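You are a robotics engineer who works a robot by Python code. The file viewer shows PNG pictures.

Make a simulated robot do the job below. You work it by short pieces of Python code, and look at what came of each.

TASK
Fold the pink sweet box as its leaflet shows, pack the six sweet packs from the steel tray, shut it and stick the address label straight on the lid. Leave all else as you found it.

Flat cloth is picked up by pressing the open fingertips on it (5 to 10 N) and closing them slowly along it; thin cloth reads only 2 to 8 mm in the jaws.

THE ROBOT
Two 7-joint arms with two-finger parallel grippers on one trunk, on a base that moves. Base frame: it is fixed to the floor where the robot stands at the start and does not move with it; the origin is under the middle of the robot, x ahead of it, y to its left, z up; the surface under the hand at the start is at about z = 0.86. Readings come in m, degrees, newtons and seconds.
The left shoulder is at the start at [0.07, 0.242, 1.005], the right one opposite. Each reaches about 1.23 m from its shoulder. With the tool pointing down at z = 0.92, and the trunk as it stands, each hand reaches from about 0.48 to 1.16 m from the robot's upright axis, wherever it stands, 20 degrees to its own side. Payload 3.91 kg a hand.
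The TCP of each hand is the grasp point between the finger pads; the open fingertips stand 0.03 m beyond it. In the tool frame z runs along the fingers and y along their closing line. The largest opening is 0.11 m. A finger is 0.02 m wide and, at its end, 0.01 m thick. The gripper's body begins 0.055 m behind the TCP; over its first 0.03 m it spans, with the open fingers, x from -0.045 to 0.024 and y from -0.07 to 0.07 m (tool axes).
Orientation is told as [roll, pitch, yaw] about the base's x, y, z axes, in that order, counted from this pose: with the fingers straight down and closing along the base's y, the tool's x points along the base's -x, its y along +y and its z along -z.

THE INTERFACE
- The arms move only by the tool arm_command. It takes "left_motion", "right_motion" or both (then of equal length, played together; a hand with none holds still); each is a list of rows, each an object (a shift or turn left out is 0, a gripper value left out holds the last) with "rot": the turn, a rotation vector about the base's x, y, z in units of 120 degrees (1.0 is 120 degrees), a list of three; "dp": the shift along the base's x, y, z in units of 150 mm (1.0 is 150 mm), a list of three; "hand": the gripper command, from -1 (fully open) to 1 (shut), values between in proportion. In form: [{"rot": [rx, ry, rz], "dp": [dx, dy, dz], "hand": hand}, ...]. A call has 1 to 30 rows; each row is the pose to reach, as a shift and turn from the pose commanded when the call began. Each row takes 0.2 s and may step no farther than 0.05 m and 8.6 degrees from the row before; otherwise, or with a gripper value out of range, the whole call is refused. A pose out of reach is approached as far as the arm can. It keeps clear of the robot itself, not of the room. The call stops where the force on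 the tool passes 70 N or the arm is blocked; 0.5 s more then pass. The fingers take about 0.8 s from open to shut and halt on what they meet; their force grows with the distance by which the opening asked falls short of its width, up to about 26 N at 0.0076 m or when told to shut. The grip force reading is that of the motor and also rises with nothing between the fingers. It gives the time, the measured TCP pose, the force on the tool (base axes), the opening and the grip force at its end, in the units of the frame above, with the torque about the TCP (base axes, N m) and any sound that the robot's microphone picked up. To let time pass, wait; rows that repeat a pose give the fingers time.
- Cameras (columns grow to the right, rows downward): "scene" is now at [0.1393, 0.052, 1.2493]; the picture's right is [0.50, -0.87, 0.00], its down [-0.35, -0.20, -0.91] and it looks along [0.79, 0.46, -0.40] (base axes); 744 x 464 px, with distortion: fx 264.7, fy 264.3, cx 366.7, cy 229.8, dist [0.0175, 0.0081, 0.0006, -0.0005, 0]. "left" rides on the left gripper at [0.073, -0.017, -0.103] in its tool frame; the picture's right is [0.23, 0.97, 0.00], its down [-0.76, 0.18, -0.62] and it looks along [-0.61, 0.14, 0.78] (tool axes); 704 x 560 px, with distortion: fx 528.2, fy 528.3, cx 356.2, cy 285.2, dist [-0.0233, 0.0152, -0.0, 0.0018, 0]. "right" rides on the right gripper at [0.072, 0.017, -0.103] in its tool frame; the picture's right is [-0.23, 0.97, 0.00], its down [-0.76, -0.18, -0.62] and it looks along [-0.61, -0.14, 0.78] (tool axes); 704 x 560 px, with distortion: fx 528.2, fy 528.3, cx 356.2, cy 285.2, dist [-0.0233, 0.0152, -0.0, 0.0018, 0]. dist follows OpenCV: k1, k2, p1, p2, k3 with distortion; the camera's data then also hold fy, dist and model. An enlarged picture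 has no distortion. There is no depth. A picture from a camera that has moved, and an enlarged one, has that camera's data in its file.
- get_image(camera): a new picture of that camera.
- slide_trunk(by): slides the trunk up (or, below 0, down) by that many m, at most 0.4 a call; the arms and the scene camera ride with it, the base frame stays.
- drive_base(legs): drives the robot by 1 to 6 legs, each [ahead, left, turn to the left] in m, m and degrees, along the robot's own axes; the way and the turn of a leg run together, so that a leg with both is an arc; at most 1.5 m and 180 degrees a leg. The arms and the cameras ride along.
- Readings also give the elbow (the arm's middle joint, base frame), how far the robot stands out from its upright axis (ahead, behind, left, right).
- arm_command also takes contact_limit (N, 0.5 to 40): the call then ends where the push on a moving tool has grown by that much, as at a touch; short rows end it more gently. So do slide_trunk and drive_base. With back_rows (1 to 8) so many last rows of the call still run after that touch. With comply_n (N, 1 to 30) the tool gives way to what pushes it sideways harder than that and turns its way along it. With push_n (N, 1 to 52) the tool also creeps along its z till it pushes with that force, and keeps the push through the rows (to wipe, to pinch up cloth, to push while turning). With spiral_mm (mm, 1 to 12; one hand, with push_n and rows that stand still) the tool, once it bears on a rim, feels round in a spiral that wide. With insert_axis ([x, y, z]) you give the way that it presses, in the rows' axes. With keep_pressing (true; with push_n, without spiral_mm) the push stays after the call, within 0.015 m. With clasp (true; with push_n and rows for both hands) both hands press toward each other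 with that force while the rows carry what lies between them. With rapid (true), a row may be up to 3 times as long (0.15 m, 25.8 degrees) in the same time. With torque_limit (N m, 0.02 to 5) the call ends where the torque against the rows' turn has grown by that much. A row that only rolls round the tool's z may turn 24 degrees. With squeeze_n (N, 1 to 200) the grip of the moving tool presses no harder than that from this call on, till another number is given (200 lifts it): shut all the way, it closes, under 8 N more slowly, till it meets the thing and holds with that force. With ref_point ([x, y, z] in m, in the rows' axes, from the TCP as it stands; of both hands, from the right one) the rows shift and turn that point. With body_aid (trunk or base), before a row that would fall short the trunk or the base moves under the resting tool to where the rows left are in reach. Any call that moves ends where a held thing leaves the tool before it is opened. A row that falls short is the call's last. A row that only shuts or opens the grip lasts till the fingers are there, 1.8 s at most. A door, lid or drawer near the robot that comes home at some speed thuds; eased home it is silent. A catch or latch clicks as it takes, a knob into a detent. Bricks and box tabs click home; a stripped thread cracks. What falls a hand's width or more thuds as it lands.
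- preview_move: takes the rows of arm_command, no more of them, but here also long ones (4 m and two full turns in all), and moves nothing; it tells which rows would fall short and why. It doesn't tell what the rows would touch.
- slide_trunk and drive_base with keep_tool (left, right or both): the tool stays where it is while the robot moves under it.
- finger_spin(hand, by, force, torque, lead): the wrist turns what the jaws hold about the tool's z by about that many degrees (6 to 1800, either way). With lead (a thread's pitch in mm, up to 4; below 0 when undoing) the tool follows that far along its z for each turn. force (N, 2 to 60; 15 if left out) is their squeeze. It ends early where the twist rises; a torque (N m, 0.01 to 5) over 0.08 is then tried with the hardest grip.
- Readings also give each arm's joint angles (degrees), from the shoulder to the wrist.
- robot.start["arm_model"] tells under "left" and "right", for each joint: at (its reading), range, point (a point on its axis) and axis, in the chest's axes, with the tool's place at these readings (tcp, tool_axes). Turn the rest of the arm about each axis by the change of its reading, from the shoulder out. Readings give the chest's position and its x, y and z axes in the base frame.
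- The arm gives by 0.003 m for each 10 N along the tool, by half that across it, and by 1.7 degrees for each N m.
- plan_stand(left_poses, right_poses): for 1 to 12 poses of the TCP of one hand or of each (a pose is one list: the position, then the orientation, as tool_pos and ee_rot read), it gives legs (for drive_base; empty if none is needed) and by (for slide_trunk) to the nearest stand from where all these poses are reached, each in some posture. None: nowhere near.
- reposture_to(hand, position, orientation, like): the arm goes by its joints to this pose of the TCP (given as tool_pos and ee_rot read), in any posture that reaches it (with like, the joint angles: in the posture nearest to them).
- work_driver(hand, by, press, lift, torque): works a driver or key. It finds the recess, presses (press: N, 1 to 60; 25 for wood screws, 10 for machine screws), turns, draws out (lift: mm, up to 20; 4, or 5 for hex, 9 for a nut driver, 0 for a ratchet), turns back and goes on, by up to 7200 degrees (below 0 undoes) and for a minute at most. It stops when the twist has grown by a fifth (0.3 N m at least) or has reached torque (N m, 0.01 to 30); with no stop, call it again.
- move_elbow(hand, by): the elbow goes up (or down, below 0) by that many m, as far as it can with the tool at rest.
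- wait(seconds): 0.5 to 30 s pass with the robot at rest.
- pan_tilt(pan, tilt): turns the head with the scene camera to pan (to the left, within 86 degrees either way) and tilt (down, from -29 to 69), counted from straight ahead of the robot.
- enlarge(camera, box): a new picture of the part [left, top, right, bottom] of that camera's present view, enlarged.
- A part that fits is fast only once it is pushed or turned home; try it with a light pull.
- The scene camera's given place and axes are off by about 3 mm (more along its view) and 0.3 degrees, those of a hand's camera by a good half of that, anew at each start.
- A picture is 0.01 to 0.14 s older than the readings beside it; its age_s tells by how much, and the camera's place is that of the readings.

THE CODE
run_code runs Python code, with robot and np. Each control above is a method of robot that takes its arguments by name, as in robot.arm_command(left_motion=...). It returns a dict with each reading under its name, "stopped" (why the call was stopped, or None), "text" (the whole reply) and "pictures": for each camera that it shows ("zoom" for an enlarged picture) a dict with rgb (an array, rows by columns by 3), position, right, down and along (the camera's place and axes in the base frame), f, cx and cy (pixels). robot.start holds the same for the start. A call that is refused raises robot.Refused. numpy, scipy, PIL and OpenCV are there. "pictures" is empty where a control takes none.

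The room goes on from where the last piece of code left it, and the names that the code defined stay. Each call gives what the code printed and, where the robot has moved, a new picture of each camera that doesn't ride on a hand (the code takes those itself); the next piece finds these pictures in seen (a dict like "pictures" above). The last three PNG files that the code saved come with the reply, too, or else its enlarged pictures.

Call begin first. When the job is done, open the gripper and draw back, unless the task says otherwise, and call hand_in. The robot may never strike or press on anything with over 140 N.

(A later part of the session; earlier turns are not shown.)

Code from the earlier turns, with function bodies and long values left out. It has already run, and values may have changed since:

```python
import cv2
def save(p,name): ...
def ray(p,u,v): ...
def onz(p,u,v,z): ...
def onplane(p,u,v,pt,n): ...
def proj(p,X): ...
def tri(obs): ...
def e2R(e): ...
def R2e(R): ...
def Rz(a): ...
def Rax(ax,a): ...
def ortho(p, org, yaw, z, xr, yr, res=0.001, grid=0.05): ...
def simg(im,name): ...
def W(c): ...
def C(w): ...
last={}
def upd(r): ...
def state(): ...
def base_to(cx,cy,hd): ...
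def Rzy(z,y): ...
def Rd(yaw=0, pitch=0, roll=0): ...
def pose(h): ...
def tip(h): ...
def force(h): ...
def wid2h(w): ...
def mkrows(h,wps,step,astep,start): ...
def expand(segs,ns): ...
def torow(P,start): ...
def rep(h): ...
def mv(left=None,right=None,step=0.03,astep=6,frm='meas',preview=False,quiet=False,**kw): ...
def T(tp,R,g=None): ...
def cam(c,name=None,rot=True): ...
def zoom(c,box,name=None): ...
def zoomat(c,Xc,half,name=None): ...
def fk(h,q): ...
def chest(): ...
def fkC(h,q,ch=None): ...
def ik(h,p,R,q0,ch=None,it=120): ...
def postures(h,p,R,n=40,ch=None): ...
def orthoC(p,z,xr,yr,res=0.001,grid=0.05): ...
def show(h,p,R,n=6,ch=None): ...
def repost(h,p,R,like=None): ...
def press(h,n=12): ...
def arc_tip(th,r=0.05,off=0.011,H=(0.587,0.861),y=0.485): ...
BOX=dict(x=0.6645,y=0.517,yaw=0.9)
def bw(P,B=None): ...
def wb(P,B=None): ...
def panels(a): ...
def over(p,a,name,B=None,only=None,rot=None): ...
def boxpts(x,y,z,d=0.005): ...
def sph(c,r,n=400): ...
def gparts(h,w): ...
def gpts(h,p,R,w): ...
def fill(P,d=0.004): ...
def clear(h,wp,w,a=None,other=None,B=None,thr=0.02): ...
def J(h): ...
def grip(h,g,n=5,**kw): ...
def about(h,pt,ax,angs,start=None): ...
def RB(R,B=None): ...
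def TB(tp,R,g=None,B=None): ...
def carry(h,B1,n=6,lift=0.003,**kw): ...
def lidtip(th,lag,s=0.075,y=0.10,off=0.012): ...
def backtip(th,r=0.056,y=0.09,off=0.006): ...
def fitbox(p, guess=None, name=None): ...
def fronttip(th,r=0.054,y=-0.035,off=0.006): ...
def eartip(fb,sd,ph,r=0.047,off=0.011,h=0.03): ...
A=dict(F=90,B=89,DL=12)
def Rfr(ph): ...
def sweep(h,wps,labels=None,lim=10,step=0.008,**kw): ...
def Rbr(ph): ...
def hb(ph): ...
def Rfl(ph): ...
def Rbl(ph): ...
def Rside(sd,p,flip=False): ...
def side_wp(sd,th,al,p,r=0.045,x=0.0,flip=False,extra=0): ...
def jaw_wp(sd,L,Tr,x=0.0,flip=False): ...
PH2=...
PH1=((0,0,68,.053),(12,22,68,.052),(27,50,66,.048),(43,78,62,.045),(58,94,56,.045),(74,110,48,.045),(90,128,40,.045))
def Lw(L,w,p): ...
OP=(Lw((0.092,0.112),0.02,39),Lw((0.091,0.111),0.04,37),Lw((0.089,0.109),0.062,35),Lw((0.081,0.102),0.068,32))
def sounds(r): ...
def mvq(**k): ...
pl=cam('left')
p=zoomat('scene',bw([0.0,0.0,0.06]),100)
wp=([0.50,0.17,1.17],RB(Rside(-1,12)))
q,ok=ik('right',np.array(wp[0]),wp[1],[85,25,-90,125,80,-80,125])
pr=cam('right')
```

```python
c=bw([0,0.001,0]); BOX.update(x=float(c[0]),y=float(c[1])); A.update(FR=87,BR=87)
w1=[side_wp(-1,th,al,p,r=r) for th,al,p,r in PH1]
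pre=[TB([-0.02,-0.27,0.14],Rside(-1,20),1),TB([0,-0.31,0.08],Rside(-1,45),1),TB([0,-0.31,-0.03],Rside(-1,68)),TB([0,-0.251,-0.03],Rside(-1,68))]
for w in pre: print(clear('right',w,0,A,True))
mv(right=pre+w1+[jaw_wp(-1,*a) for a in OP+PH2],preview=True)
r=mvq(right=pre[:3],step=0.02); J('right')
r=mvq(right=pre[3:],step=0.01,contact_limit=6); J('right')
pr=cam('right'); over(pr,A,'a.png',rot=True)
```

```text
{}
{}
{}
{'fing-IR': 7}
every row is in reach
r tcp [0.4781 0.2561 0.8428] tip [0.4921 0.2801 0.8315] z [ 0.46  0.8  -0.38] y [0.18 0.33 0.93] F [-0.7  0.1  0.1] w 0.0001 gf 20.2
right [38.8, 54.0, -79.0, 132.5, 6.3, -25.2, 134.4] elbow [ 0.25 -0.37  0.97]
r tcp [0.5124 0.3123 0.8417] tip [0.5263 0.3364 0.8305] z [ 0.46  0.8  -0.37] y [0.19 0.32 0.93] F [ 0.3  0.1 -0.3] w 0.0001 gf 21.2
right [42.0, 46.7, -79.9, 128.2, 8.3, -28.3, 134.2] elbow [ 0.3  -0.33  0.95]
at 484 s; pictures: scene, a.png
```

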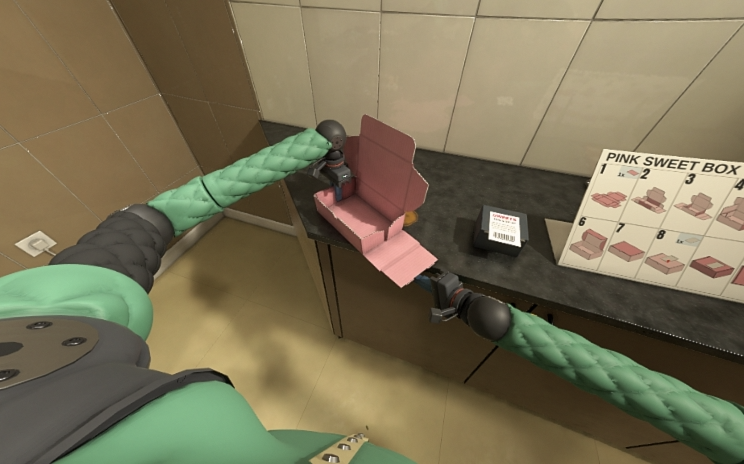

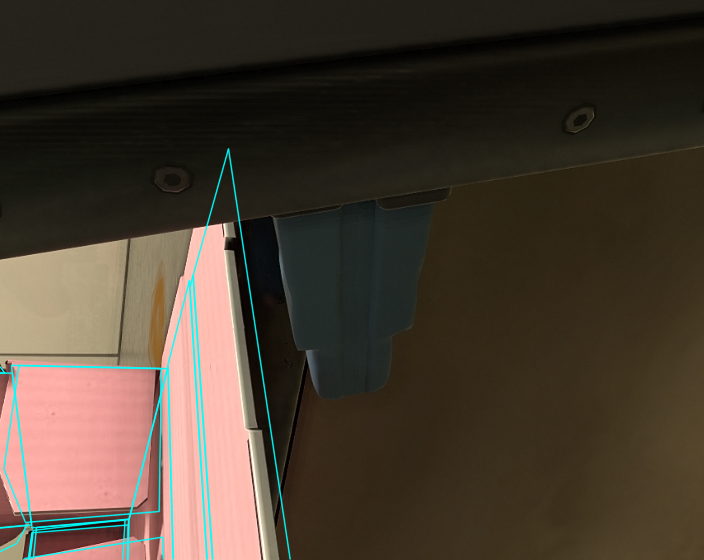

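```python
ok=sweep('right',w1[:4],PH1[:4],lim=10,step=0.01); J('right'); rep('left')
pr=cam('right'); over(pr,dict(A,SR=43,MR=17,IR=17),'a.png',rot=True)
p=zoomat('scene',bw([0.0,-0.06,0.06]),80); over(p,dict(A,SR=43,MR=17,IR=17),'b.png',rot=False,only=['base','F','SR'])
```

```text
(0, 0, 68, 0.053) [-0.0003 -0.2508 -0.0106] F [-0.3  0.2  0. ] w 0.0001
(12, 22, 68, 0.052) [-0.0003 -0.2455  0.026 ] F [-0.1  0.1 -0.8] w 0.0001
(27, 50, 66, 0.048) [-0.0007 -0.2257  0.0667] F [ 0.6 -0.  -1.6] w 0.0001
(43, 78, 62, 0.045) [-0.0011 -0.189   0.0961] F [-1.1 -0.8 -0.2] w 0.0001
right [60.6, 40.6, -82.2, 132.0, 26.9, -43.5, 134.0] elbow [ 0.41 -0.28  1.03]
l tcp [0.7084 0.654  0.9071] tip [0.7086 0.654  0.8771] z [ 0. -0. -1.] y [0.5  0.87 0.  ] F [ 0.9  0.2 -1. ] w 0.0091 gf 26.3
at 492 s; pictures: scene, a.png, b.png
```

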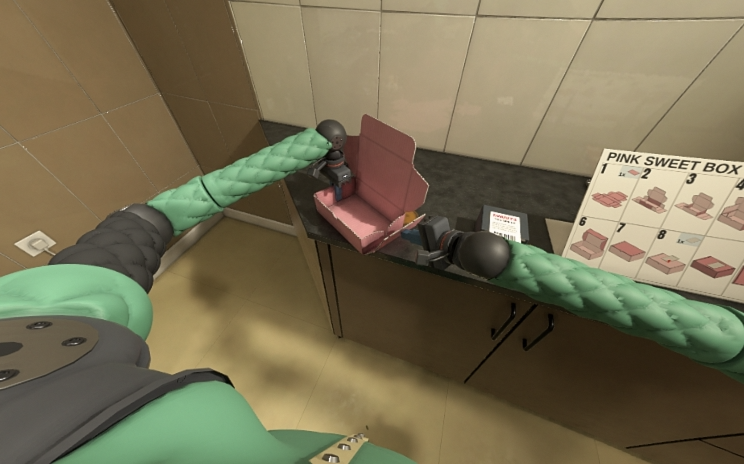

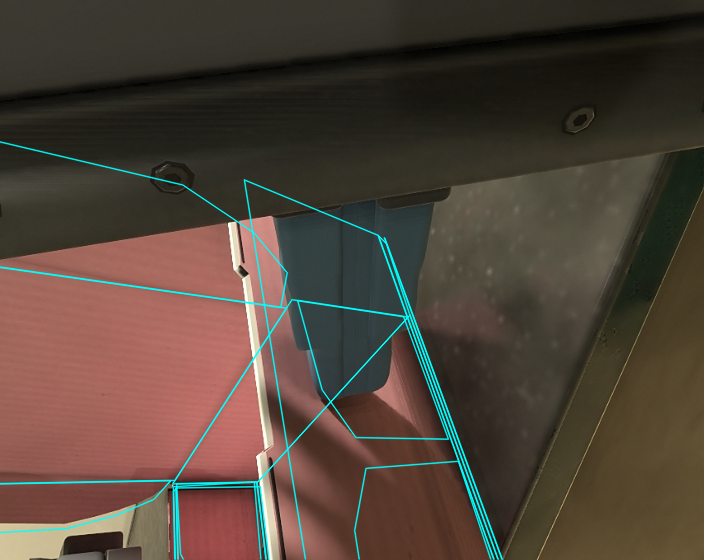

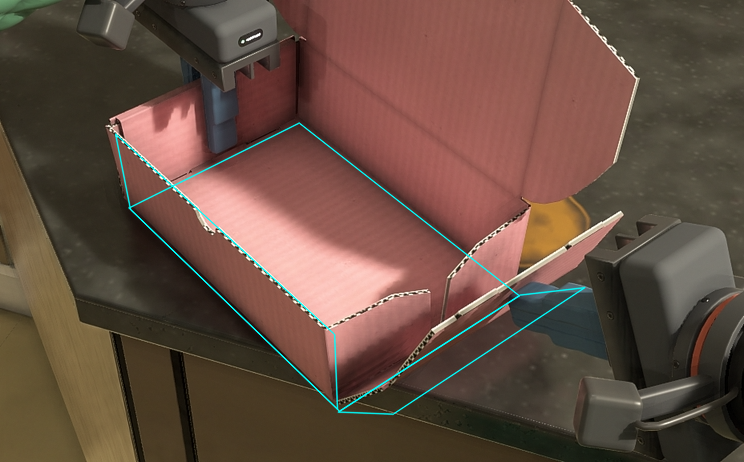

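```python
ok=sweep('right',w1[4:],PH1[4:],lim=10,step=0.01); J('right'); rep('left')
p=zoomat('scene',bw([0.0,-0.06,0.06]),80,'a.png')
if ok:
    ok=sweep('right',[jaw_wp(-1,*a) for a in OP+PH2[:2]],lim=14,step=0.006); J('right')
pr=cam('right'); over(pr,dict(A,SR=90,MR=55,IR=35),'b.png',rot=True,only=['SR','MR','IR','base'])
p=zoomat('scene',bw([0.0,-0.06,0.06]),80,'c.png')
```

```text
(58, 94, 56, 0.045) [-0.0007 -0.1618  0.1102] F [-0.6 -0.8 -0.3] w 0.0001
(74, 110, 48, 0.045) [ 0.0012 -0.1279  0.1174] F [-0.9 -0.9 -0.2] w 0.0001
(90, 128, 40, 0.045) [ 0.0012 -0.093   0.1119] F [ 1.5 -2.4 -0.7] w 0.0001
right [76.5, 25.3, -86.5, 119.1, 53.5, -61.3, 129.1] elbow [ 0.51 -0.15  1.12]
l tcp [0.7086 0.6542 0.9069] tip [0.7086 0.654  0.8769] z [-0.   -0.01 -1.  ] y [ 0.5   0.87 -0.01] F [ 2.2  3.5 -0.7] w 0.0091 gf 26.2
0 [-0.0018 -0.0988  0.1084] F [0.7 0.1 2.7] w 0.0205
1 [-0.0005 -0.1071  0.0972] F [-0.2 -0.6  2.4] w 0.0407
2 [ 0.002  -0.1142  0.0921] F [-1.1 -0.9  0.8] w 0.0626
3 [-0.001  -0.1092  0.0844] F [ 1.1 -0.5  1.5] w 0.0672
4 [ 0.     -0.105   0.0765] F [ 0.5 -0.5  1. ] w 0.0696
5 [ 0.0008 -0.0988  0.0602] F [-0.2 -0.9  1. ] w 0.0639
right [79.0, 21.1, -90.8, 113.2, 64.3, -69.5, 125.1] elbow [ 0.53 -0.12  1.14]
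at 504 s; pictures: scene, a.png, b.png, c.png
```

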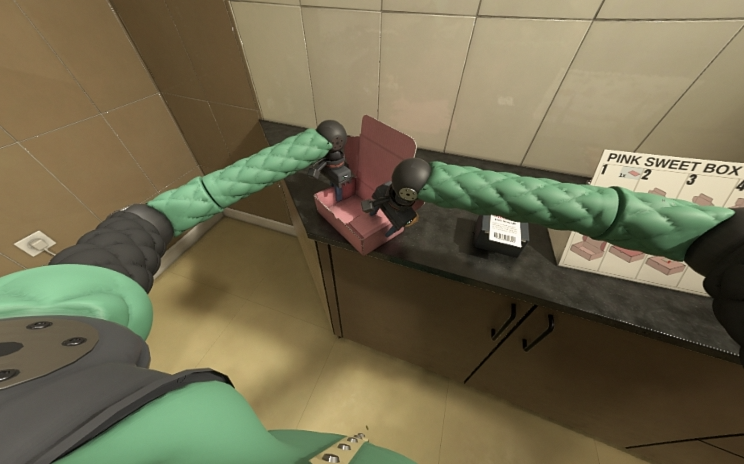

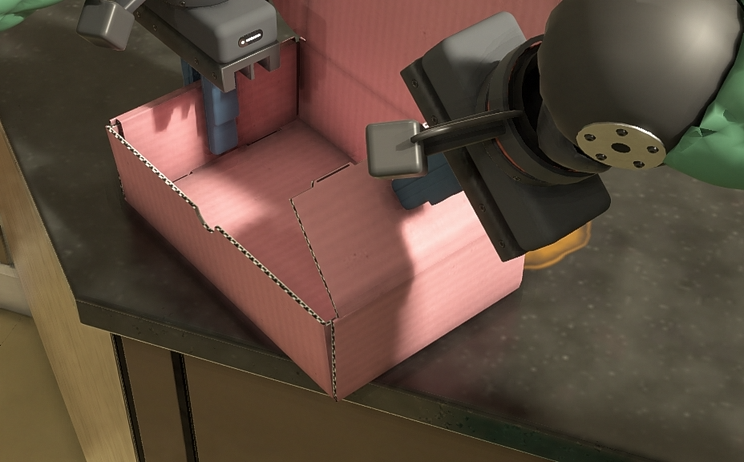

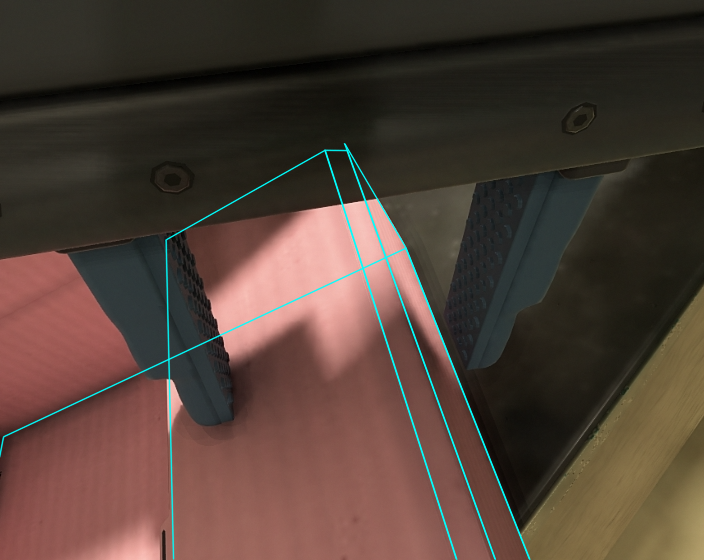

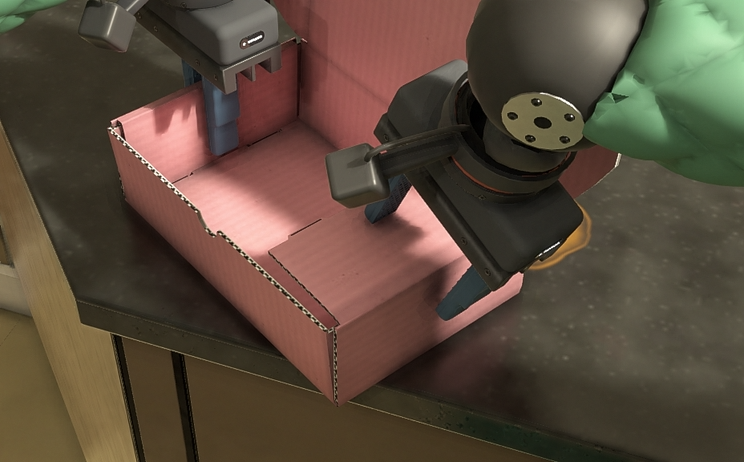

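```python
ok=sweep('right',[jaw_wp(-1,*a) for a in PH2[2:5]]+[jaw_wp(-1,(0.088,0.020),(0.126,0.020)),jaw_wp(-1,(0.087,0.009),(0.126,0.009)),jaw_wp(-1,(0.091,0.008),(0.125,0.008))],lim=14,step=0.005); J('right'); rep('right'); rep('left')
grip('left',wid2h(0.04),5)
pr=cam('right'); over(pr,dict(A,SR=90,MR=90,IR=72),'b.png',rot=True,only=['SR','MR','IR','base'])
p=zoomat('scene',bw([0.0,-0.06,0.06]),80,'c.png')
```

```text
0 [-0.0015 -0.0971  0.0474] F [ 0.4 -0.6  1.6] w 0.0582
1 [ 0.0017 -0.101   0.0382] F [-0.5  0.5  1.7] w 0.0483
2 [-0.0006 -0.1085  0.0273] F [0.1 2.2 2.7] w 0.0358
3 [-0.0006 -0.1068  0.0194] F [-0.   1.6  0.7] w 0.0384
4 [ 0.0005 -0.1047  0.0094] F [0.2 1.6 1.3] w 0.0394
5 [ 0.001  -0.1087  0.007 ] F [0.2 2.5 0.8] w 0.0342
right [81.1, 13.1, -95.4, 102.2, 79.1, -84.8, 121.0] elbow [ 0.55 -0.04  1.15]
r tcp [0.5948 0.4564 0.898 ] tip [0.595  0.4562 0.868 ] z [ 0.   -0.01 -1.  ] y [ 0.51  0.86 -0.  ] F [1.4 2.  0.8] w 0.0342 gf 1.9
l tcp [0.7068 0.6519 0.9071] tip [0.7068 0.6518 0.8771] z [ 0. -0. -1.] y [ 0.5   0.87 -0.  ] F [-1.4 -1.8 -0.4] w 0.0091 gf 26.3
l tcp [0.707  0.6525 0.9073] tip [0.707  0.6523 0.8773] z [-0. -0. -1.] y [ 0.5   0.87 -0.  ] F [-0.6 -0.3 -0.2] w 0.0399 gf 0.0
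at 510 s; pictures: scene, b.png, c.png
```

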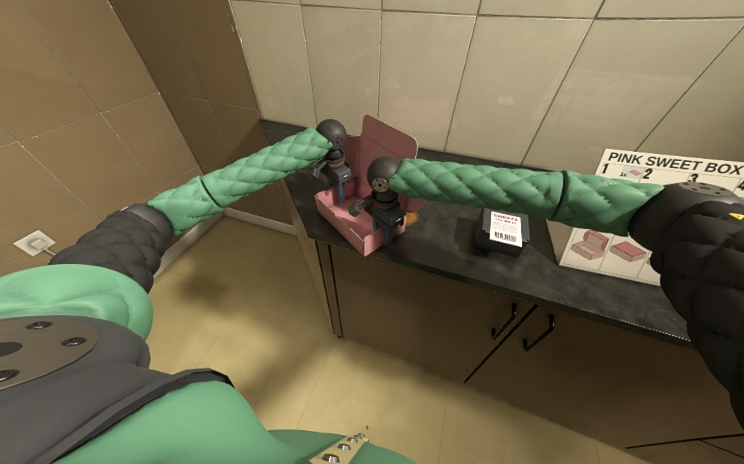

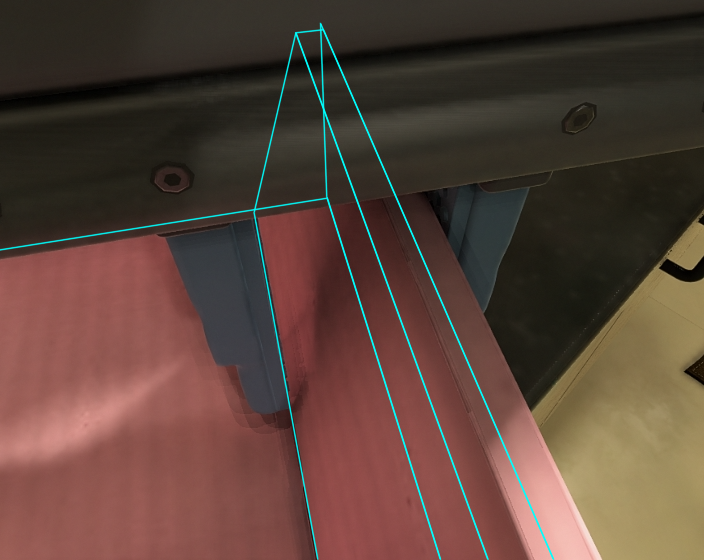

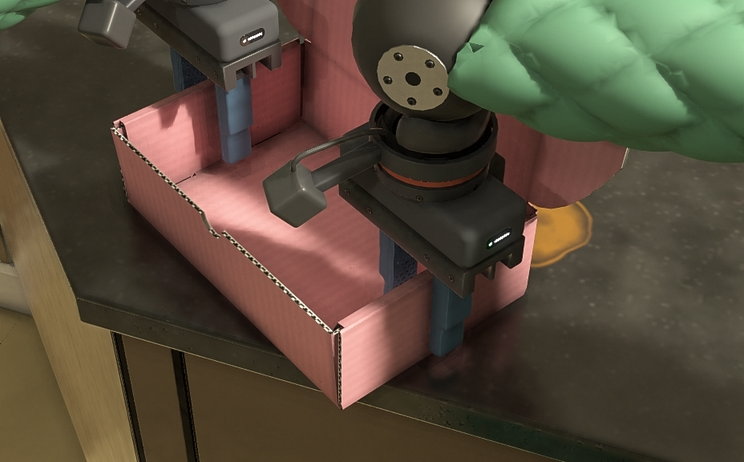

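```python
ok=sweep('right',[jaw_wp(-1,(y,0.008),(0.1245,0.008)) for y in(0.098,0.103,0.108,0.112,0.116)],lim=15,step=0.003); rep('right')
if ok: r=grip('right',1,4); sounds(r)
pr=cam('right'); over(pr,dict(A,SR=90,MR=90,IR=90),'b.png',rot=True,only=['SR','MR','IR','base'])
p=zoomat('scene',bw([0.0,-0.06,0.06]),80,'c.png')
```

```text
0 [-0.0027 -0.1112  0.009 ] F [ 0.3 -0.3  0.4] w 0.028
1 [ 0.0014 -0.1135  0.0088] F [-0.2  1.   0.8] w 0.0257
2 [ 0.     -0.1161  0.009 ] F [0.5 0.  4. ] w 0.0211
3 [ 0.0012 -0.1173  0.0078] F [1.2 1.  5.8] w 0.0167
4 [-0.0001 -0.1209  0.0083] F [0.6 1.5 4.2] w 0.0088
r tcp [0.5882 0.4465 0.8993] tip [0.5879 0.4462 0.8693] z [-0.01 -0.01 -1.  ] y [ 0.5   0.86 -0.01] F [1.3 1.  4.2] w 0.0088 gf 15.1
r tcp [0.5865 0.4458 0.8995] tip [0.5863 0.4456 0.8695] z [-0.01 -0.01 -1.  ] y [ 0.5   0.86 -0.01] F [0.9 1.6 4.5] w 0.0089 gf 25.9
['stops so far: 1, the hardest at 114 N']
at 515 s; pictures: scene, b.png, c.png
```

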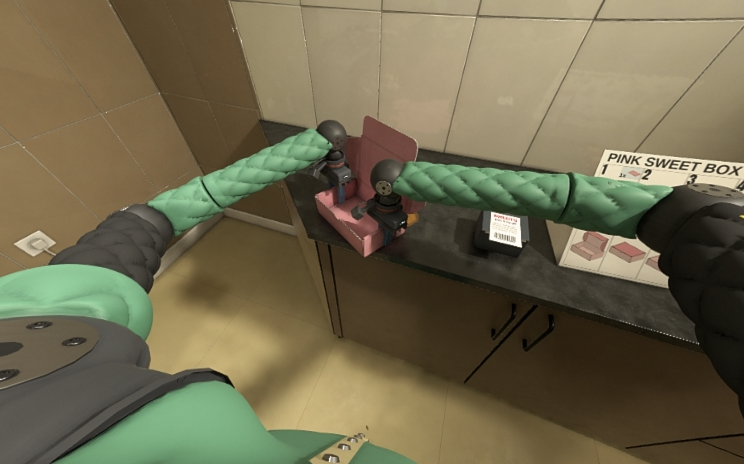

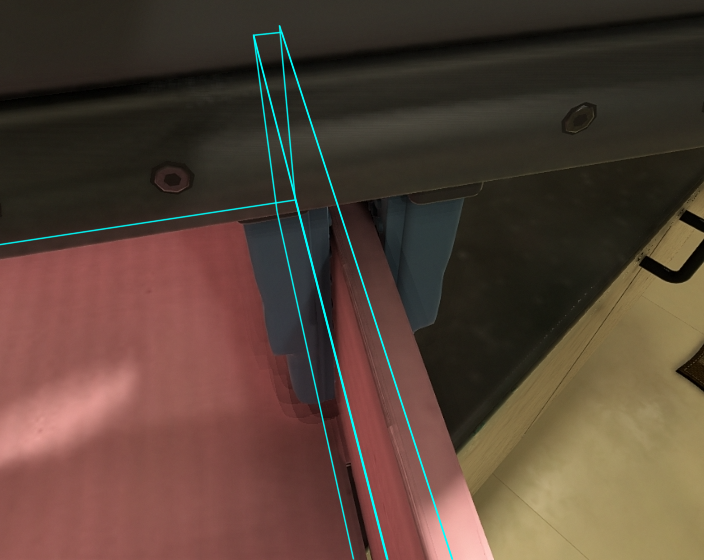

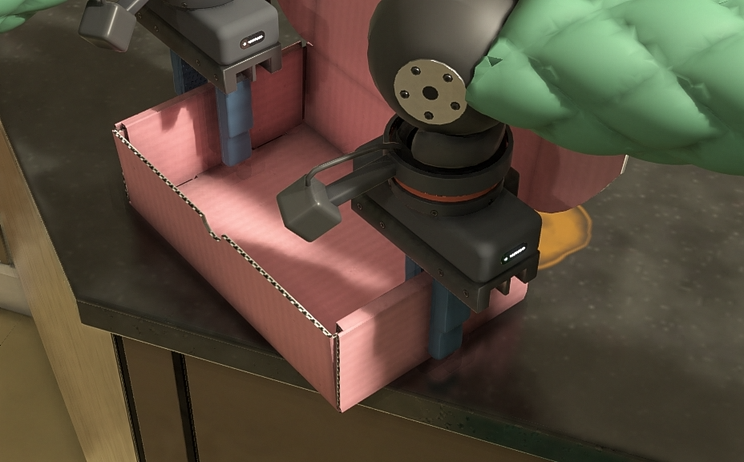

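```python
c=bw([0,-0.0025,0]); BOX.update(x=float(c[0]),y=float(c[1]))
A.update(FR=90,BR=90,SR=90,MR=90,IR=90,F=90,B=90)
p,R=pose('left'); mvq(left=[(p+[0,0,0.09],R),([0.56,0.76,1.08],Rd(-40,5))],step=0.02)
carry('right',dict(x=0.675,y=0.49,yaw=0),n=5,lift=0.004)
grip('right',wid2h(0.035),4)
p,R=pose('right'); mvq(right=[(p+[0,0,0.09],R),([0.55,0.25,1.10],Rd(0,0),-1)],step=0.02)
mvq(left=[TB([-0.02,0.06,0.15],Rd(-80,0),-1),TB([-0.02,0.01,0.10],Rd(-85,5),-1)]); J('left')
pl=cam('left'); over(pl,A,'a.png',rot=True,only=['base','SR','IR','F','B'])
zoomat('left',bw([0.0,-0.114,0.0]),150,'b.png');
```

```text
l tcp [0.5598 0.7616 1.0816] tip [0.5619 0.7599 1.0517] z [ 0.07 -0.06 -1.  ] y [0.64 0.77 0.  ] F [-0.1 -0.5  0.5] w 0.0399 gf 0.1
r tcp [0.674  0.3708 0.8985] tip [0.6739 0.3705 0.8685] z [-0.   -0.01 -1.  ] y [ 0.01  1.   -0.01] F [-0.9 -3.6  5.4] w 0.0089 gf 25.9
r tcp [0.6738 0.3714 0.8973] tip [0.6739 0.3708 0.8673] z [ 0.   -0.02 -1.  ] y [ 0.01  1.   -0.02] F [0.  0.5 0.1] w 0.0347 gf 0.0
r tcp [0.5505 0.2489 1.1009] tip [0.5505 0.2489 1.0709] z [ 0. -0. -1.] y [ 0.  1. -0.] F [-0.9 -0.7 -0.1] w 0.1099 gf 0.1
l tcp [0.6552 0.5029 0.9888] tip [0.6554 0.5003 0.9589] z [ 0.01 -0.09 -1.  ] y [1.   0.08 0.  ] F [-0.2  0.8 -0.3] w 0.1098 gf 0.0
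left [63.4, 49.5, -62.2, 114.4, 78.8, -98.2, -26.3] elbow [0.36 0.92 1.08]
at 530 s; pictures: scene, a.png, b.png
```

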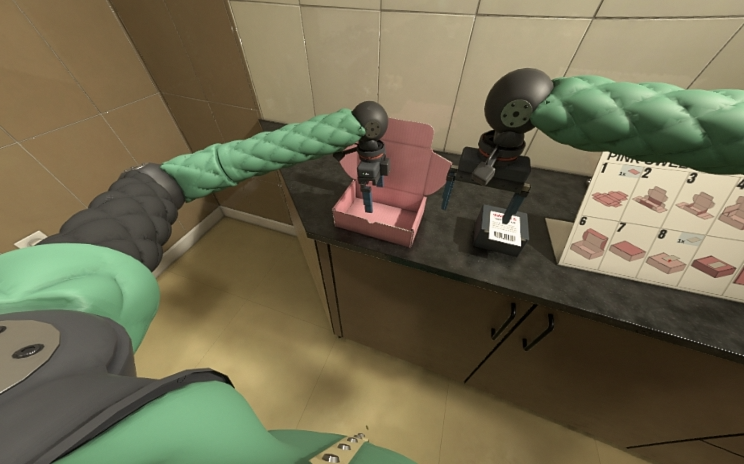

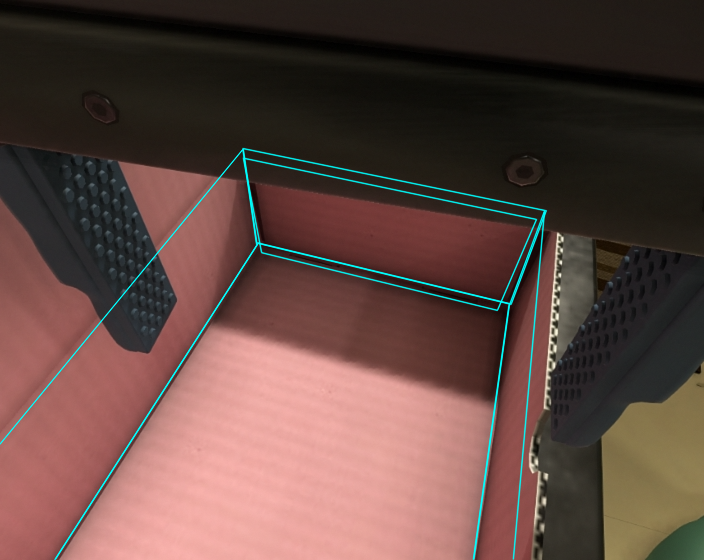

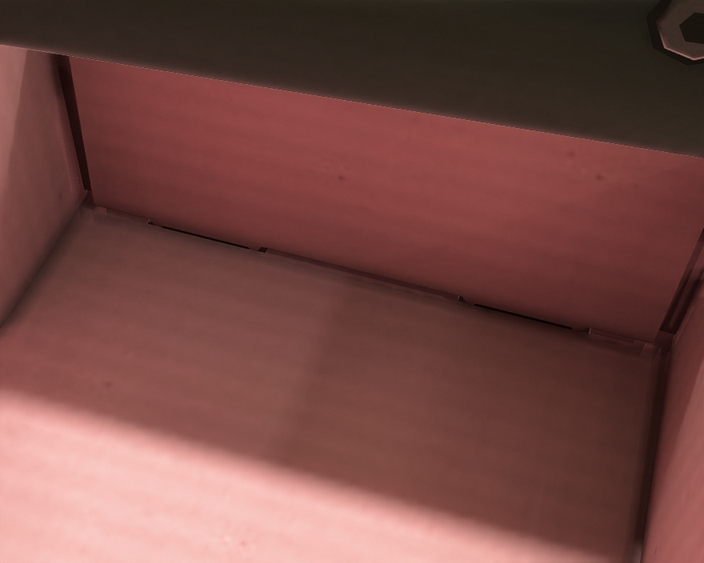

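```python
mvq(left=[TB([-0.04,0.06,0.18],Rd(-80,0)),([0.48,0.85,1.10],Rd(-50,0))])
r=upd(robot.slide_trunk(by=0.22)); print(r['stopped'],r['trunk travel left (down, up)'])
base_to(0.15,0.10,0.5)
rep('left');rep('right');J('left');J('right')
r=upd(robot.pan_tilt(pan=8,tilt=50))
ps=cam('scene')
print(tri([(ps,0,0),(ps,1,1)]) if False else '')
```

```text
l tcp [0.4795 0.8514 1.1029] tip [0.4795 0.8512 1.0729] z [ 0.   -0.01 -1.  ] y [ 0.76  0.65 -0.01] F [-0.9  0.3  0.1] w 0.1098 gf 0.1
None [-0.903, 0.037]
base None [0.1436 0.1031] 0.29999999999999893
l tcp [0.677 0.673 1.322] tip [0.677  0.6727 1.292 ] z [ 0.   -0.01 -1.  ] y [ 0.76  0.65 -0.01] F [ 0.1  0.6 -0.3] w 0.1098 gf 0.0
r tcp [0.7476 0.0709 1.3214] tip [0.7475 0.071  1.2914] z [-0.  0. -1.] y [0. 1. 0.] F [ 0.6  0.2 -0.6] w 0.1099 gf 0.0
left [59.8, 93.5, -53.3, 123.3, 95.1, -94.0, -19.7] elbow [0.22 0.89 1.48]
right [94.9, 36.9, -88.0, 123.3, 95.7, -91.7, 87.0] elbow [ 0.68 -0.43  1.5 ]
at 542 s; pictures: scene
```

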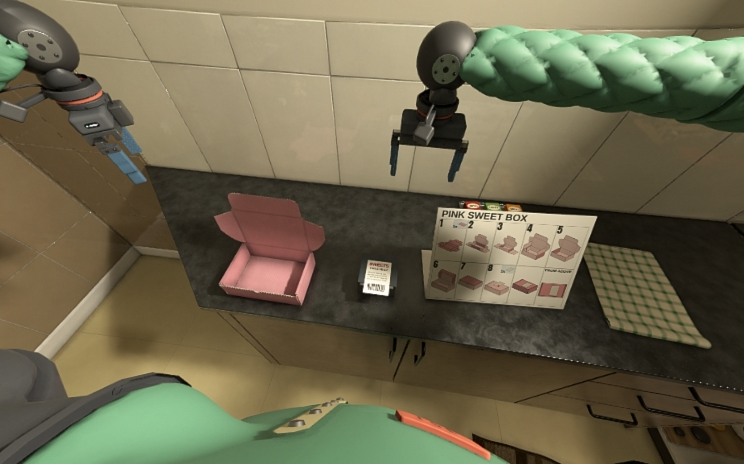

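```python
LT=np.array([C(onz(ps,437,208,1.139)),C(onz(ps,597,216,1.139))]); print(LT)
LEAF=np.linspace(LT[0],LT[1],40)
def fore(q=None,h='right'):
    q=last[h+'_joint angles'] if q is None else q
    _,_,pts,_=fkC(h,q); S=np.linspace(pts[3],pts[5],60)
    return float(np.linalg.norm(S[:,None]-LEAF[None],axis=2).min())
mvq(right=[([1.02,-0.27,1.22],Rd(0,-15))]); J('right'); print(fore())
pt1=cam('right','a.png')
for P in([1.01,-0.19,0.91],[1.09,-0.35,0.91]):
    q,ok=ik('right',np.array(P),Rd(0,0),last['right_joint angles']); print(q.round(),ok,fore(q),fkC('right',q)[2][3])
```

```text
[[ 0.817   0.0027  1.139 ]
 [ 0.8489 -0.4103  1.139 ]]
r tcp [ 1.0189 -0.2719  1.2192] tip [ 1.0112 -0.2719  1.1902] z [-0.26  0.   -0.97] y [-0.  1.  0.] F [-0.4 -0.2 -0.1] w 0.1099 gf 0.2
right [87.3, 47.3, -90.8, 79.1, 96.6, -98.9, 32.5] elbow [ 0.61 -0.51  1.44]
0.2829957792662317
[ 69.  40. -97.  76.  78. -67.  40.] True 0.04528721166589604 [ 0.6357 -0.4571  1.2982]
[ 69.  39. -93.  54.  86. -67.  17.] True 0.06040046730995741 [ 0.6397 -0.4501  1.2949]
at 546 s; pictures: scene, a.png
```

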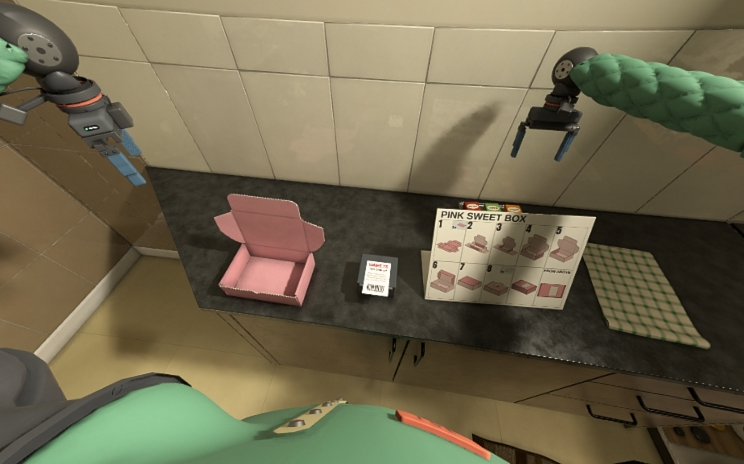

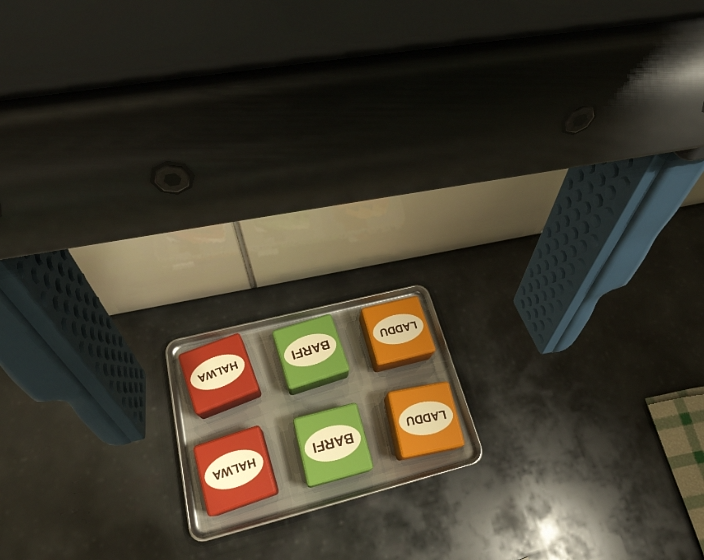

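```python
for P in([1.01,-0.19,0.905],[1.01,-0.35,0.905],[1.09,-0.35,0.905]):
    print(P)
    for j3 in(-110,-125,-140):
        q,ok=ik('right',np.array(P),Rd(0,0),[100,35,j3,75,100,-50,30]); print('  ',q.round(),ok,round(fore(q),3),fkC('right',q)[2][3].round(2))
r=upd(robot.move_elbow(hand='right',by=0.3)); J('right'); rep('right')
mvq(right=[([1.01,-0.22,1.08],Rd(0,-12))]); J('right'); print(fore())
pt2=cam('right','a.png')
```

```text
[1.01, -0.19, 0.905]
   [  85.   35. -125.   76.   96.  -53.   41.] True 0.084 [ 0.68 -0.42  1.39]
   [  88.   33. -131.   76.  100.  -49.   40.] True 0.092 [ 0.69 -0.41  1.42]
   [  91.   31. -137.   76.  105.  -46.   39.] True 0.099 [ 0.7  -0.39  1.44]
[1.01, -0.35, 0.905]
   [  84.   44. -123.   71.   99.  -53.   26.] True 0.065 [ 0.63 -0.49  1.39]
   [  87.   42. -130.   71.  104.  -50.   25.] True 0.073 [ 0.64 -0.48  1.41]
   [  90.   40. -136.   71.  109.  -47.   24.] True 0.08 [ 0.66 -0.47  1.43]
[1.09, -0.35, 0.905]
   [  80.   36. -119.   54.  105.  -57.   16.] True 0.092 [ 0.67 -0.43  1.36]
   [  82.   35. -126.   54.  111.  -55.   15.] True 0.1 [ 0.68 -0.42  1.37]
   [  85.   34. -131.   54.  116.  -52.   14.] True 0.108 [ 0.69 -0.41  1.39]
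right [118.1, 34.4, -146.3, 79.0, 131.0, -73.2, 20.9] elbow [ 0.64 -0.42  1.64]
r tcp [ 1.0186 -0.2721  1.2196] tip [ 1.0109 -0.2721  1.1906] z [-0.26  0.   -0.97] y [-0.  1.  0.] F [ 0.3 -0.4  0.4] w 0.1099 gf 0.1
r tcp [ 1.01   -0.2183  1.0792] tip [ 1.0038 -0.2184  1.0498] z [-0.21 -0.   -0.98] y [ 0.  1. -0.] F [0.5 0.4 0.3] w 0.1099 gf 0.0
right [98.8, 39.2, -125.4, 80.3, 110.1, -71.7, 33.4] elbow [ 0.66 -0.46  1.5 ]
0.21726633748274782
at 550 s; pictures: scene, a.png
```

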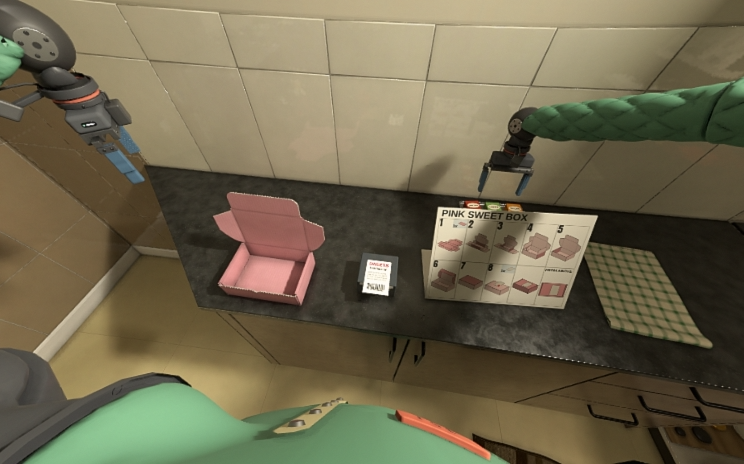

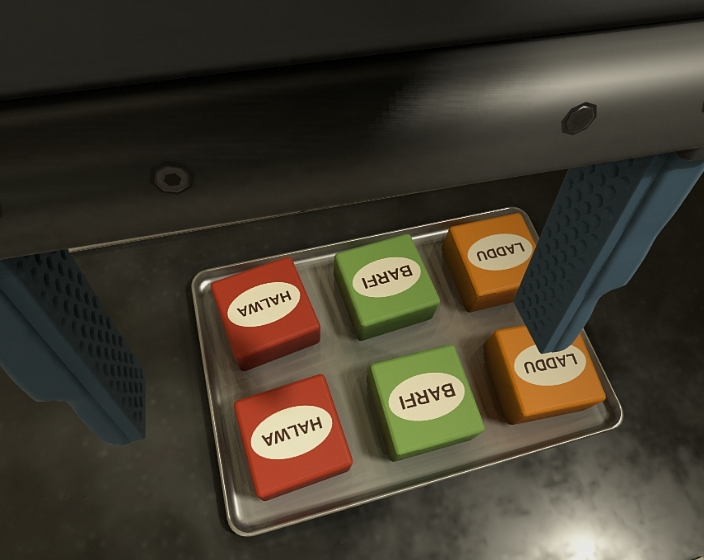

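```python
def ovals(p):
    im=p['rgb'].astype(int); hsv=cv2.cvtColor(p['rgb'],cv2.COLOR_RGB2HSV)
    m=((hsv[...,2]>185)&(hsv[...,1]<85)).astype(np.uint8); m=cv2.morphologyEx(m,cv2.MORPH_CLOSE,np.ones((3,3)))
    out=[]
    for c in cv2.findContours(m,cv2.RETR_EXTERNAL,cv2.CHAIN_APPROX_NONE)[0]:
        a=cv2.contourArea(c)
        if 700<a<9000:
            hull=cv2.convexHull(c); e=cv2.fitEllipse(hull if len(hull)>=5 else c)
            if abs(np.pi*e[1][0]*e[1][1]/4/cv2.contourArea(hull)-1)<0.06 and a/cv2.contourArea(hull)>0.85: out.append(e[0])
    return out
o1,o2=ovals(pt1),ovals(pt2); print(len(o1),len(o2))
for u in o1:
    P=onz(pt1,*u,0.9); v=min(o2,key=lambda v:np.linalg.norm(onz(pt2,*v,0.9)-P))
    X,e=tri([(pt1,*u),(pt2,*v)]); print(C(X),np.round(e,4))
c0,Rc0=chest()
for bx,by in((0.145,0.1),(0.2,0.1),(0.2,0.2),(0.2,0.3),(0.2,0.0),(0.2,-0.1)):
    ch=(np.array([bx+0.008,by+0.005,1.485]),Rc0); o=[]
    for P in([1.01,-0.19,0.91],[1.01,-0.35,0.91],[1.09,-0.35,0.91],[0.64,0.56,0.91]):
        q,ok=ik('right',np.array(P),Rd(0,0),[92,35,-125,80,100,-50,35],ch)
        pts=fkC('right',q,ch)[2]; S_=np.linspace(pts[3],pts[5],60)
        o.append((ok,int(q[2]),int(q[3]),round(float(np.linalg.norm(S_[:,None]-LEAF[None],axis=2).min()),3)))
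    print(bx,by,o)
```

```text
6 5
[ 1.1172 -0.3235  0.856 ] [0.0388 0.0388]
[ 1.1017 -0.275   0.8912] [0.0004 0.0004]
[ 1.0993 -0.1943  0.8889] [0.0003 0.0003]
[ 1.0241 -0.3578  0.8938] [0.0005 0.0005]
[ 1.021  -0.2779  0.8929] [0.0005 0.0005]
[ 1.0181 -0.1977  0.8903] [0.0005 0.0005]
0.145 0.1 [(True, -128, 72, 0.094), (True, -127, 67, 0.076), (True, -122, 49, 0.103), (False, -111, 67, 0.223)]
0.2 0.1 [(True, -131, 82, 0.107), (True, -130, 77, 0.086), (True, -126, 62, 0.12), (False, -111, 73, 0.183)]
0.2 0.2 [(True, -131, 80, 0.1), (True, -129, 71, 0.08), (True, -124, 55, 0.112), (True, -124, 87, 0.278)]
0.2 0.3 [(True, -130, 75, 0.092), (True, -127, 62, 0.074), (True, -121, 44, 0.103), (True, -126, 99, 0.291)]
0.2 0.0 [(True, -131, 82, 0.114), (True, -131, 81, 0.094), (True, -127, 66, 0.129), (False, -91, 56, 0.192)]
0.2 -0.1 [(True, -129, 79, 0.119), (True, -131, 82, 0.103), (True, -127, 68, 0.14), (False, -90, 43, 0.164)]
at 550 s; pictures: none, as the robot has not moved
```

```python
im=orthoC(pt2,0.892,(0.96,1.16),(-0.42,-0.14),res=0.0003); simg(im,'a.png')
def packs(p,z,xr,yr,res=0.0004):
    im=orthoC(p,z,xr,yr,res=res,grid=0); hsv=cv2.cvtColor(im,cv2.COLOR_RGB2HSV); out=[]
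    m=((hsv[...,2]>185)&(hsv[...,1]<85)).astype(np.uint8); m=cv2.morphologyEx(m,cv2.MORPH_CLOSE,np.ones((3,3)))
    for c in cv2.findContours(m,cv2.RETR_EXTERNAL,cv2.CHAIN_APPROX_NONE)[0]:
        hull=cv2.convexHull(c); a=cv2.contourArea(hull)*res*res
        if 5e-4<a<1.2e-3:
            M=cv2.moments(hull); u,v=M['m10']/M['m00'],M['m01']/M['m00']; an=0.5*np.degrees(np.arctan2(2*M['mu11'],M['mu20']-M['mu02']))
            out.append((round(xr[1]-v*res,4),round(yr[1]-u*res,4),round(-an,1),round(a*1e6)))
    return sorted(out,key=lambda a:(round(a[0]/0.04),a[1]))
print(packs(pt2,0.892,(0.96,1.16),(-0.42,-0.14))); print(packs(pt1,0.892,(0.96,1.16),(-0.42,-0.14)))
mvq(right=[([0.90,-0.10,1.28],Rd(0,0))])
r=upd(robot.slide_trunk(by=0.03))
base_to(0.195,0.2,0.3); J('right'); rep('right'); rep('left')
```

```text
[(1.0176, -0.1983, np.float64(6.2), 947), (1.0239, -0.3588, np.float64(-3.3), 886), (1.0209, -0.2787, np.float64(2.3), 968), (1.0979, -0.195, np.float64(10.6), 939), (1.1042, -0.3533, np.float64(-2.5), 769), (1.1012, -0.2753, np.float64(6.3), 950)]
[(1.0186, -0.1978, np.float64(6.3), 949), (1.0249, -0.3583, np.float64(-1.7), 880), (1.0218, -0.278, np.float64(2.3), 973), (1.0989, -0.1947, np.float64(10.3), 929), (1.1052, -0.3551, np.float64(2.2), 859), (1.1021, -0.2748, np.float64(6.3), 966)]
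r tcp [ 0.8994 -0.1016  1.2793] tip [ 0.8993 -0.1016  1.2493] z [-0.  0. -1.] y [0. 1. 0.] F [ 0.3  1.2 -0.4] w 0.1099 gf 0.1
base None [0.1991 0.1985] 0.29999999999999893
right [116.9, 43.4, -122.7, 107.8, 104.9, -71.7, 57.0] elbow [ 0.65 -0.39  1.65]
r tcp [0.9557 0.0014 1.3085] tip [0.9555 0.0014 1.2785] z [-0.01  0.   -1.  ] y [0. 1. 0.] F [-0.5  0.4 -0.3] w 0.1099 gf 0.0
l tcp [0.7329 0.775  1.3486] tip [0.7328 0.7747 1.3186] z [-0.   -0.01 -1.  ] y [ 0.76  0.65 -0.01] F [ 0.1  0.5 -0.1] w 0.1098 gf 0.1
at 556 s; pictures: scene, a.png
```

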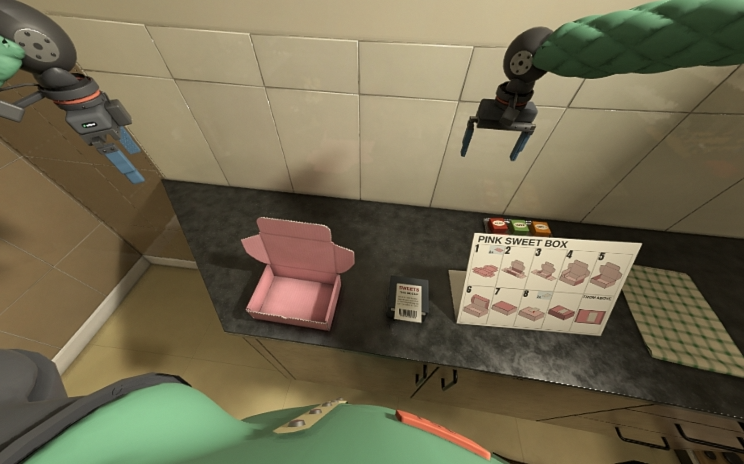

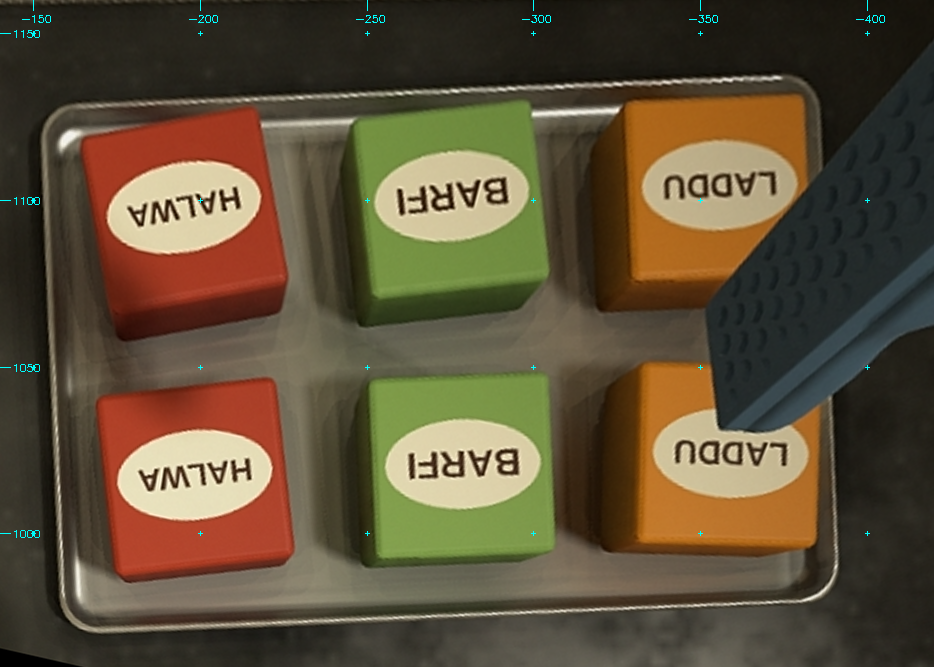

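```python
mvq(right=[([0.72,0.30,1.26],Rd(0,0)),TB([-0.04,0.0,0.21],Rd(0,-15))]); J('right')
pr=cam('right'); over(pr,dict(A,F=85,B=85),'a.png',rot=True,only=['base','F','B','MR','ML','lid'])
simg(orthoC(pr,0.931,(0.56,0.80),(0.33,0.65),res=0.0004,grid=0.02),'b.png')
p=zoomat('scene',bw([0.0,0.0,0.1]),90,'c.png')
```

```text
r tcp [0.6419 0.4897 1.1011] tip [0.6342 0.4897 1.0721] z [-0.26 -0.   -0.97] y [0. 1. 0.] F [-0.3 -0.3  0.1] w 0.1099 gf 0.1
right [96.1, -6.1, -116.2, 105.4, 104.7, -58.0, 103.0] elbow [0.8  0.05 1.52]
at 561 s; pictures: scene, a.png, b.png, c.png
```

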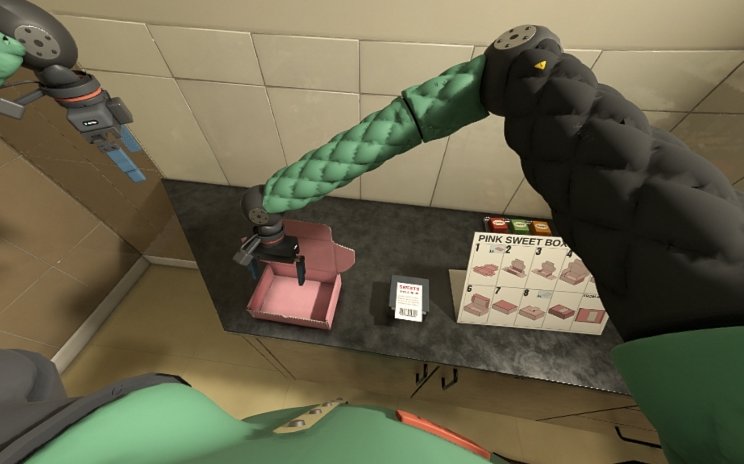

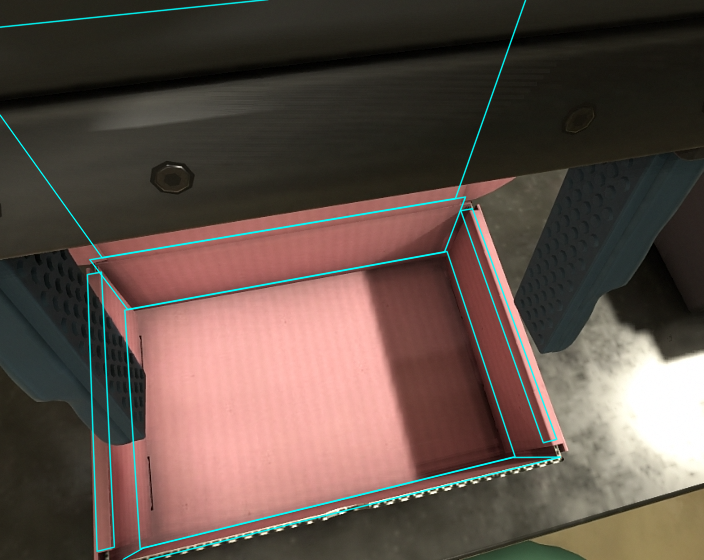

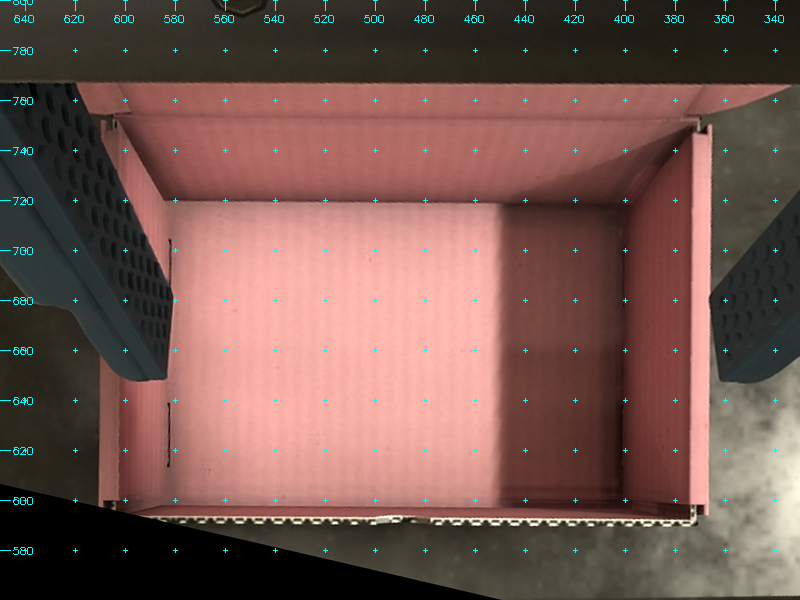

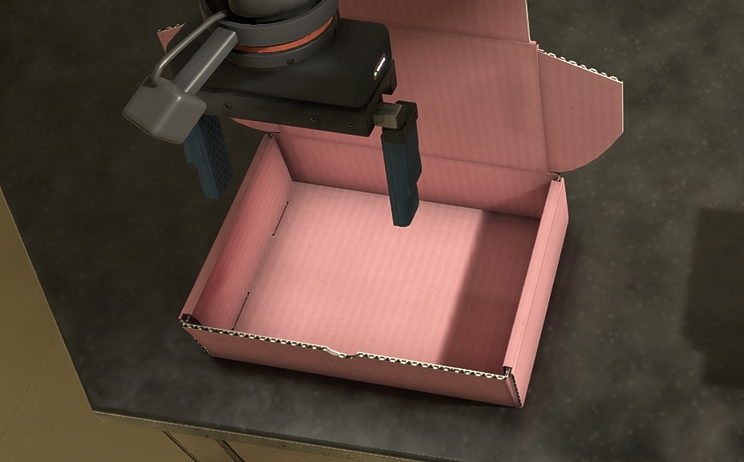

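```python
BOX.update(x=0.6725,y=0.488,yaw=-0.4); A.update(F=86,B=87)
PK=dict(R1=(1.018,-0.198,6.2),G1=(1.021,-0.2785,2.3),O1=(1.024,-0.359,1.5),R2=(1.098,-0.195,10.4),G2=(1.1015,-0.275,6.3),O2=(1.1045,-0.356,2.0))
def hover(k,offx):
    x,y,a=PK[k]; R=Rd(a,0); P=np.array([x,y,0])+Rz(a)@np.array([offx,0,0])
    p,_=pose('right')
    r=mvq(right=[([p[0],p[1],1.24],Rd(0,0),wid2h(0.066)),([P[0],P[1],1.24],R)],step=0.04,quiet=True)
    upd(robot.move_elbow(hand='right',by=0.2))
    mvq(right=[T([P[0],P[1],1.0],R)],step=0.03,quiet=True); f1=fore()
    upd(robot.move_elbow(hand='right',by=0.2))
    mvq(right=[T([P[0],P[1],0.935],R)],step=0.02,quiet=True)
    upd(robot.move_elbow(hand='right',by=0.2))
    mvq(right=[T([P[0],P[1],0.925],R)],step=0.02); J('right'); print('fore',round(f1,3),round(fore(),3))
    return P,R
P,R=hover('R2',-0.011)
pr=cam('right','a.png'); print(packs(pr,0.892,(0.96,1.16),(-0.42,-0.14)))
simg(orthoC(pr,0.892,(1.02,1.16),(-0.32,-0.12),res=0.0003,grid=0.02),'b.png')
zoomat('scene',[0.92,-0.2,1.12],90,'c.png');
```

```text
r tcp [ 1.0882 -0.1981  0.9544] tip [ 1.0883 -0.198   0.9244] z [ 0.  0. -1.] y [-0.18  0.98  0.  ] F [0.6 0.5 0.2] w 0.0657 gf 0.0
right [96.1, 33.1, -145.9, 71.7, 118.8, -42.9, 13.6] elbow [ 0.74 -0.32  1.5 ]
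fore 0.203 0.183
[(1.0944, -0.1921, np.float64(-7.5), 687), (1.1, -0.276, np.float64(6.3), 949)]
at 576 s; pictures: scene, a.png, b.png, c.png
```

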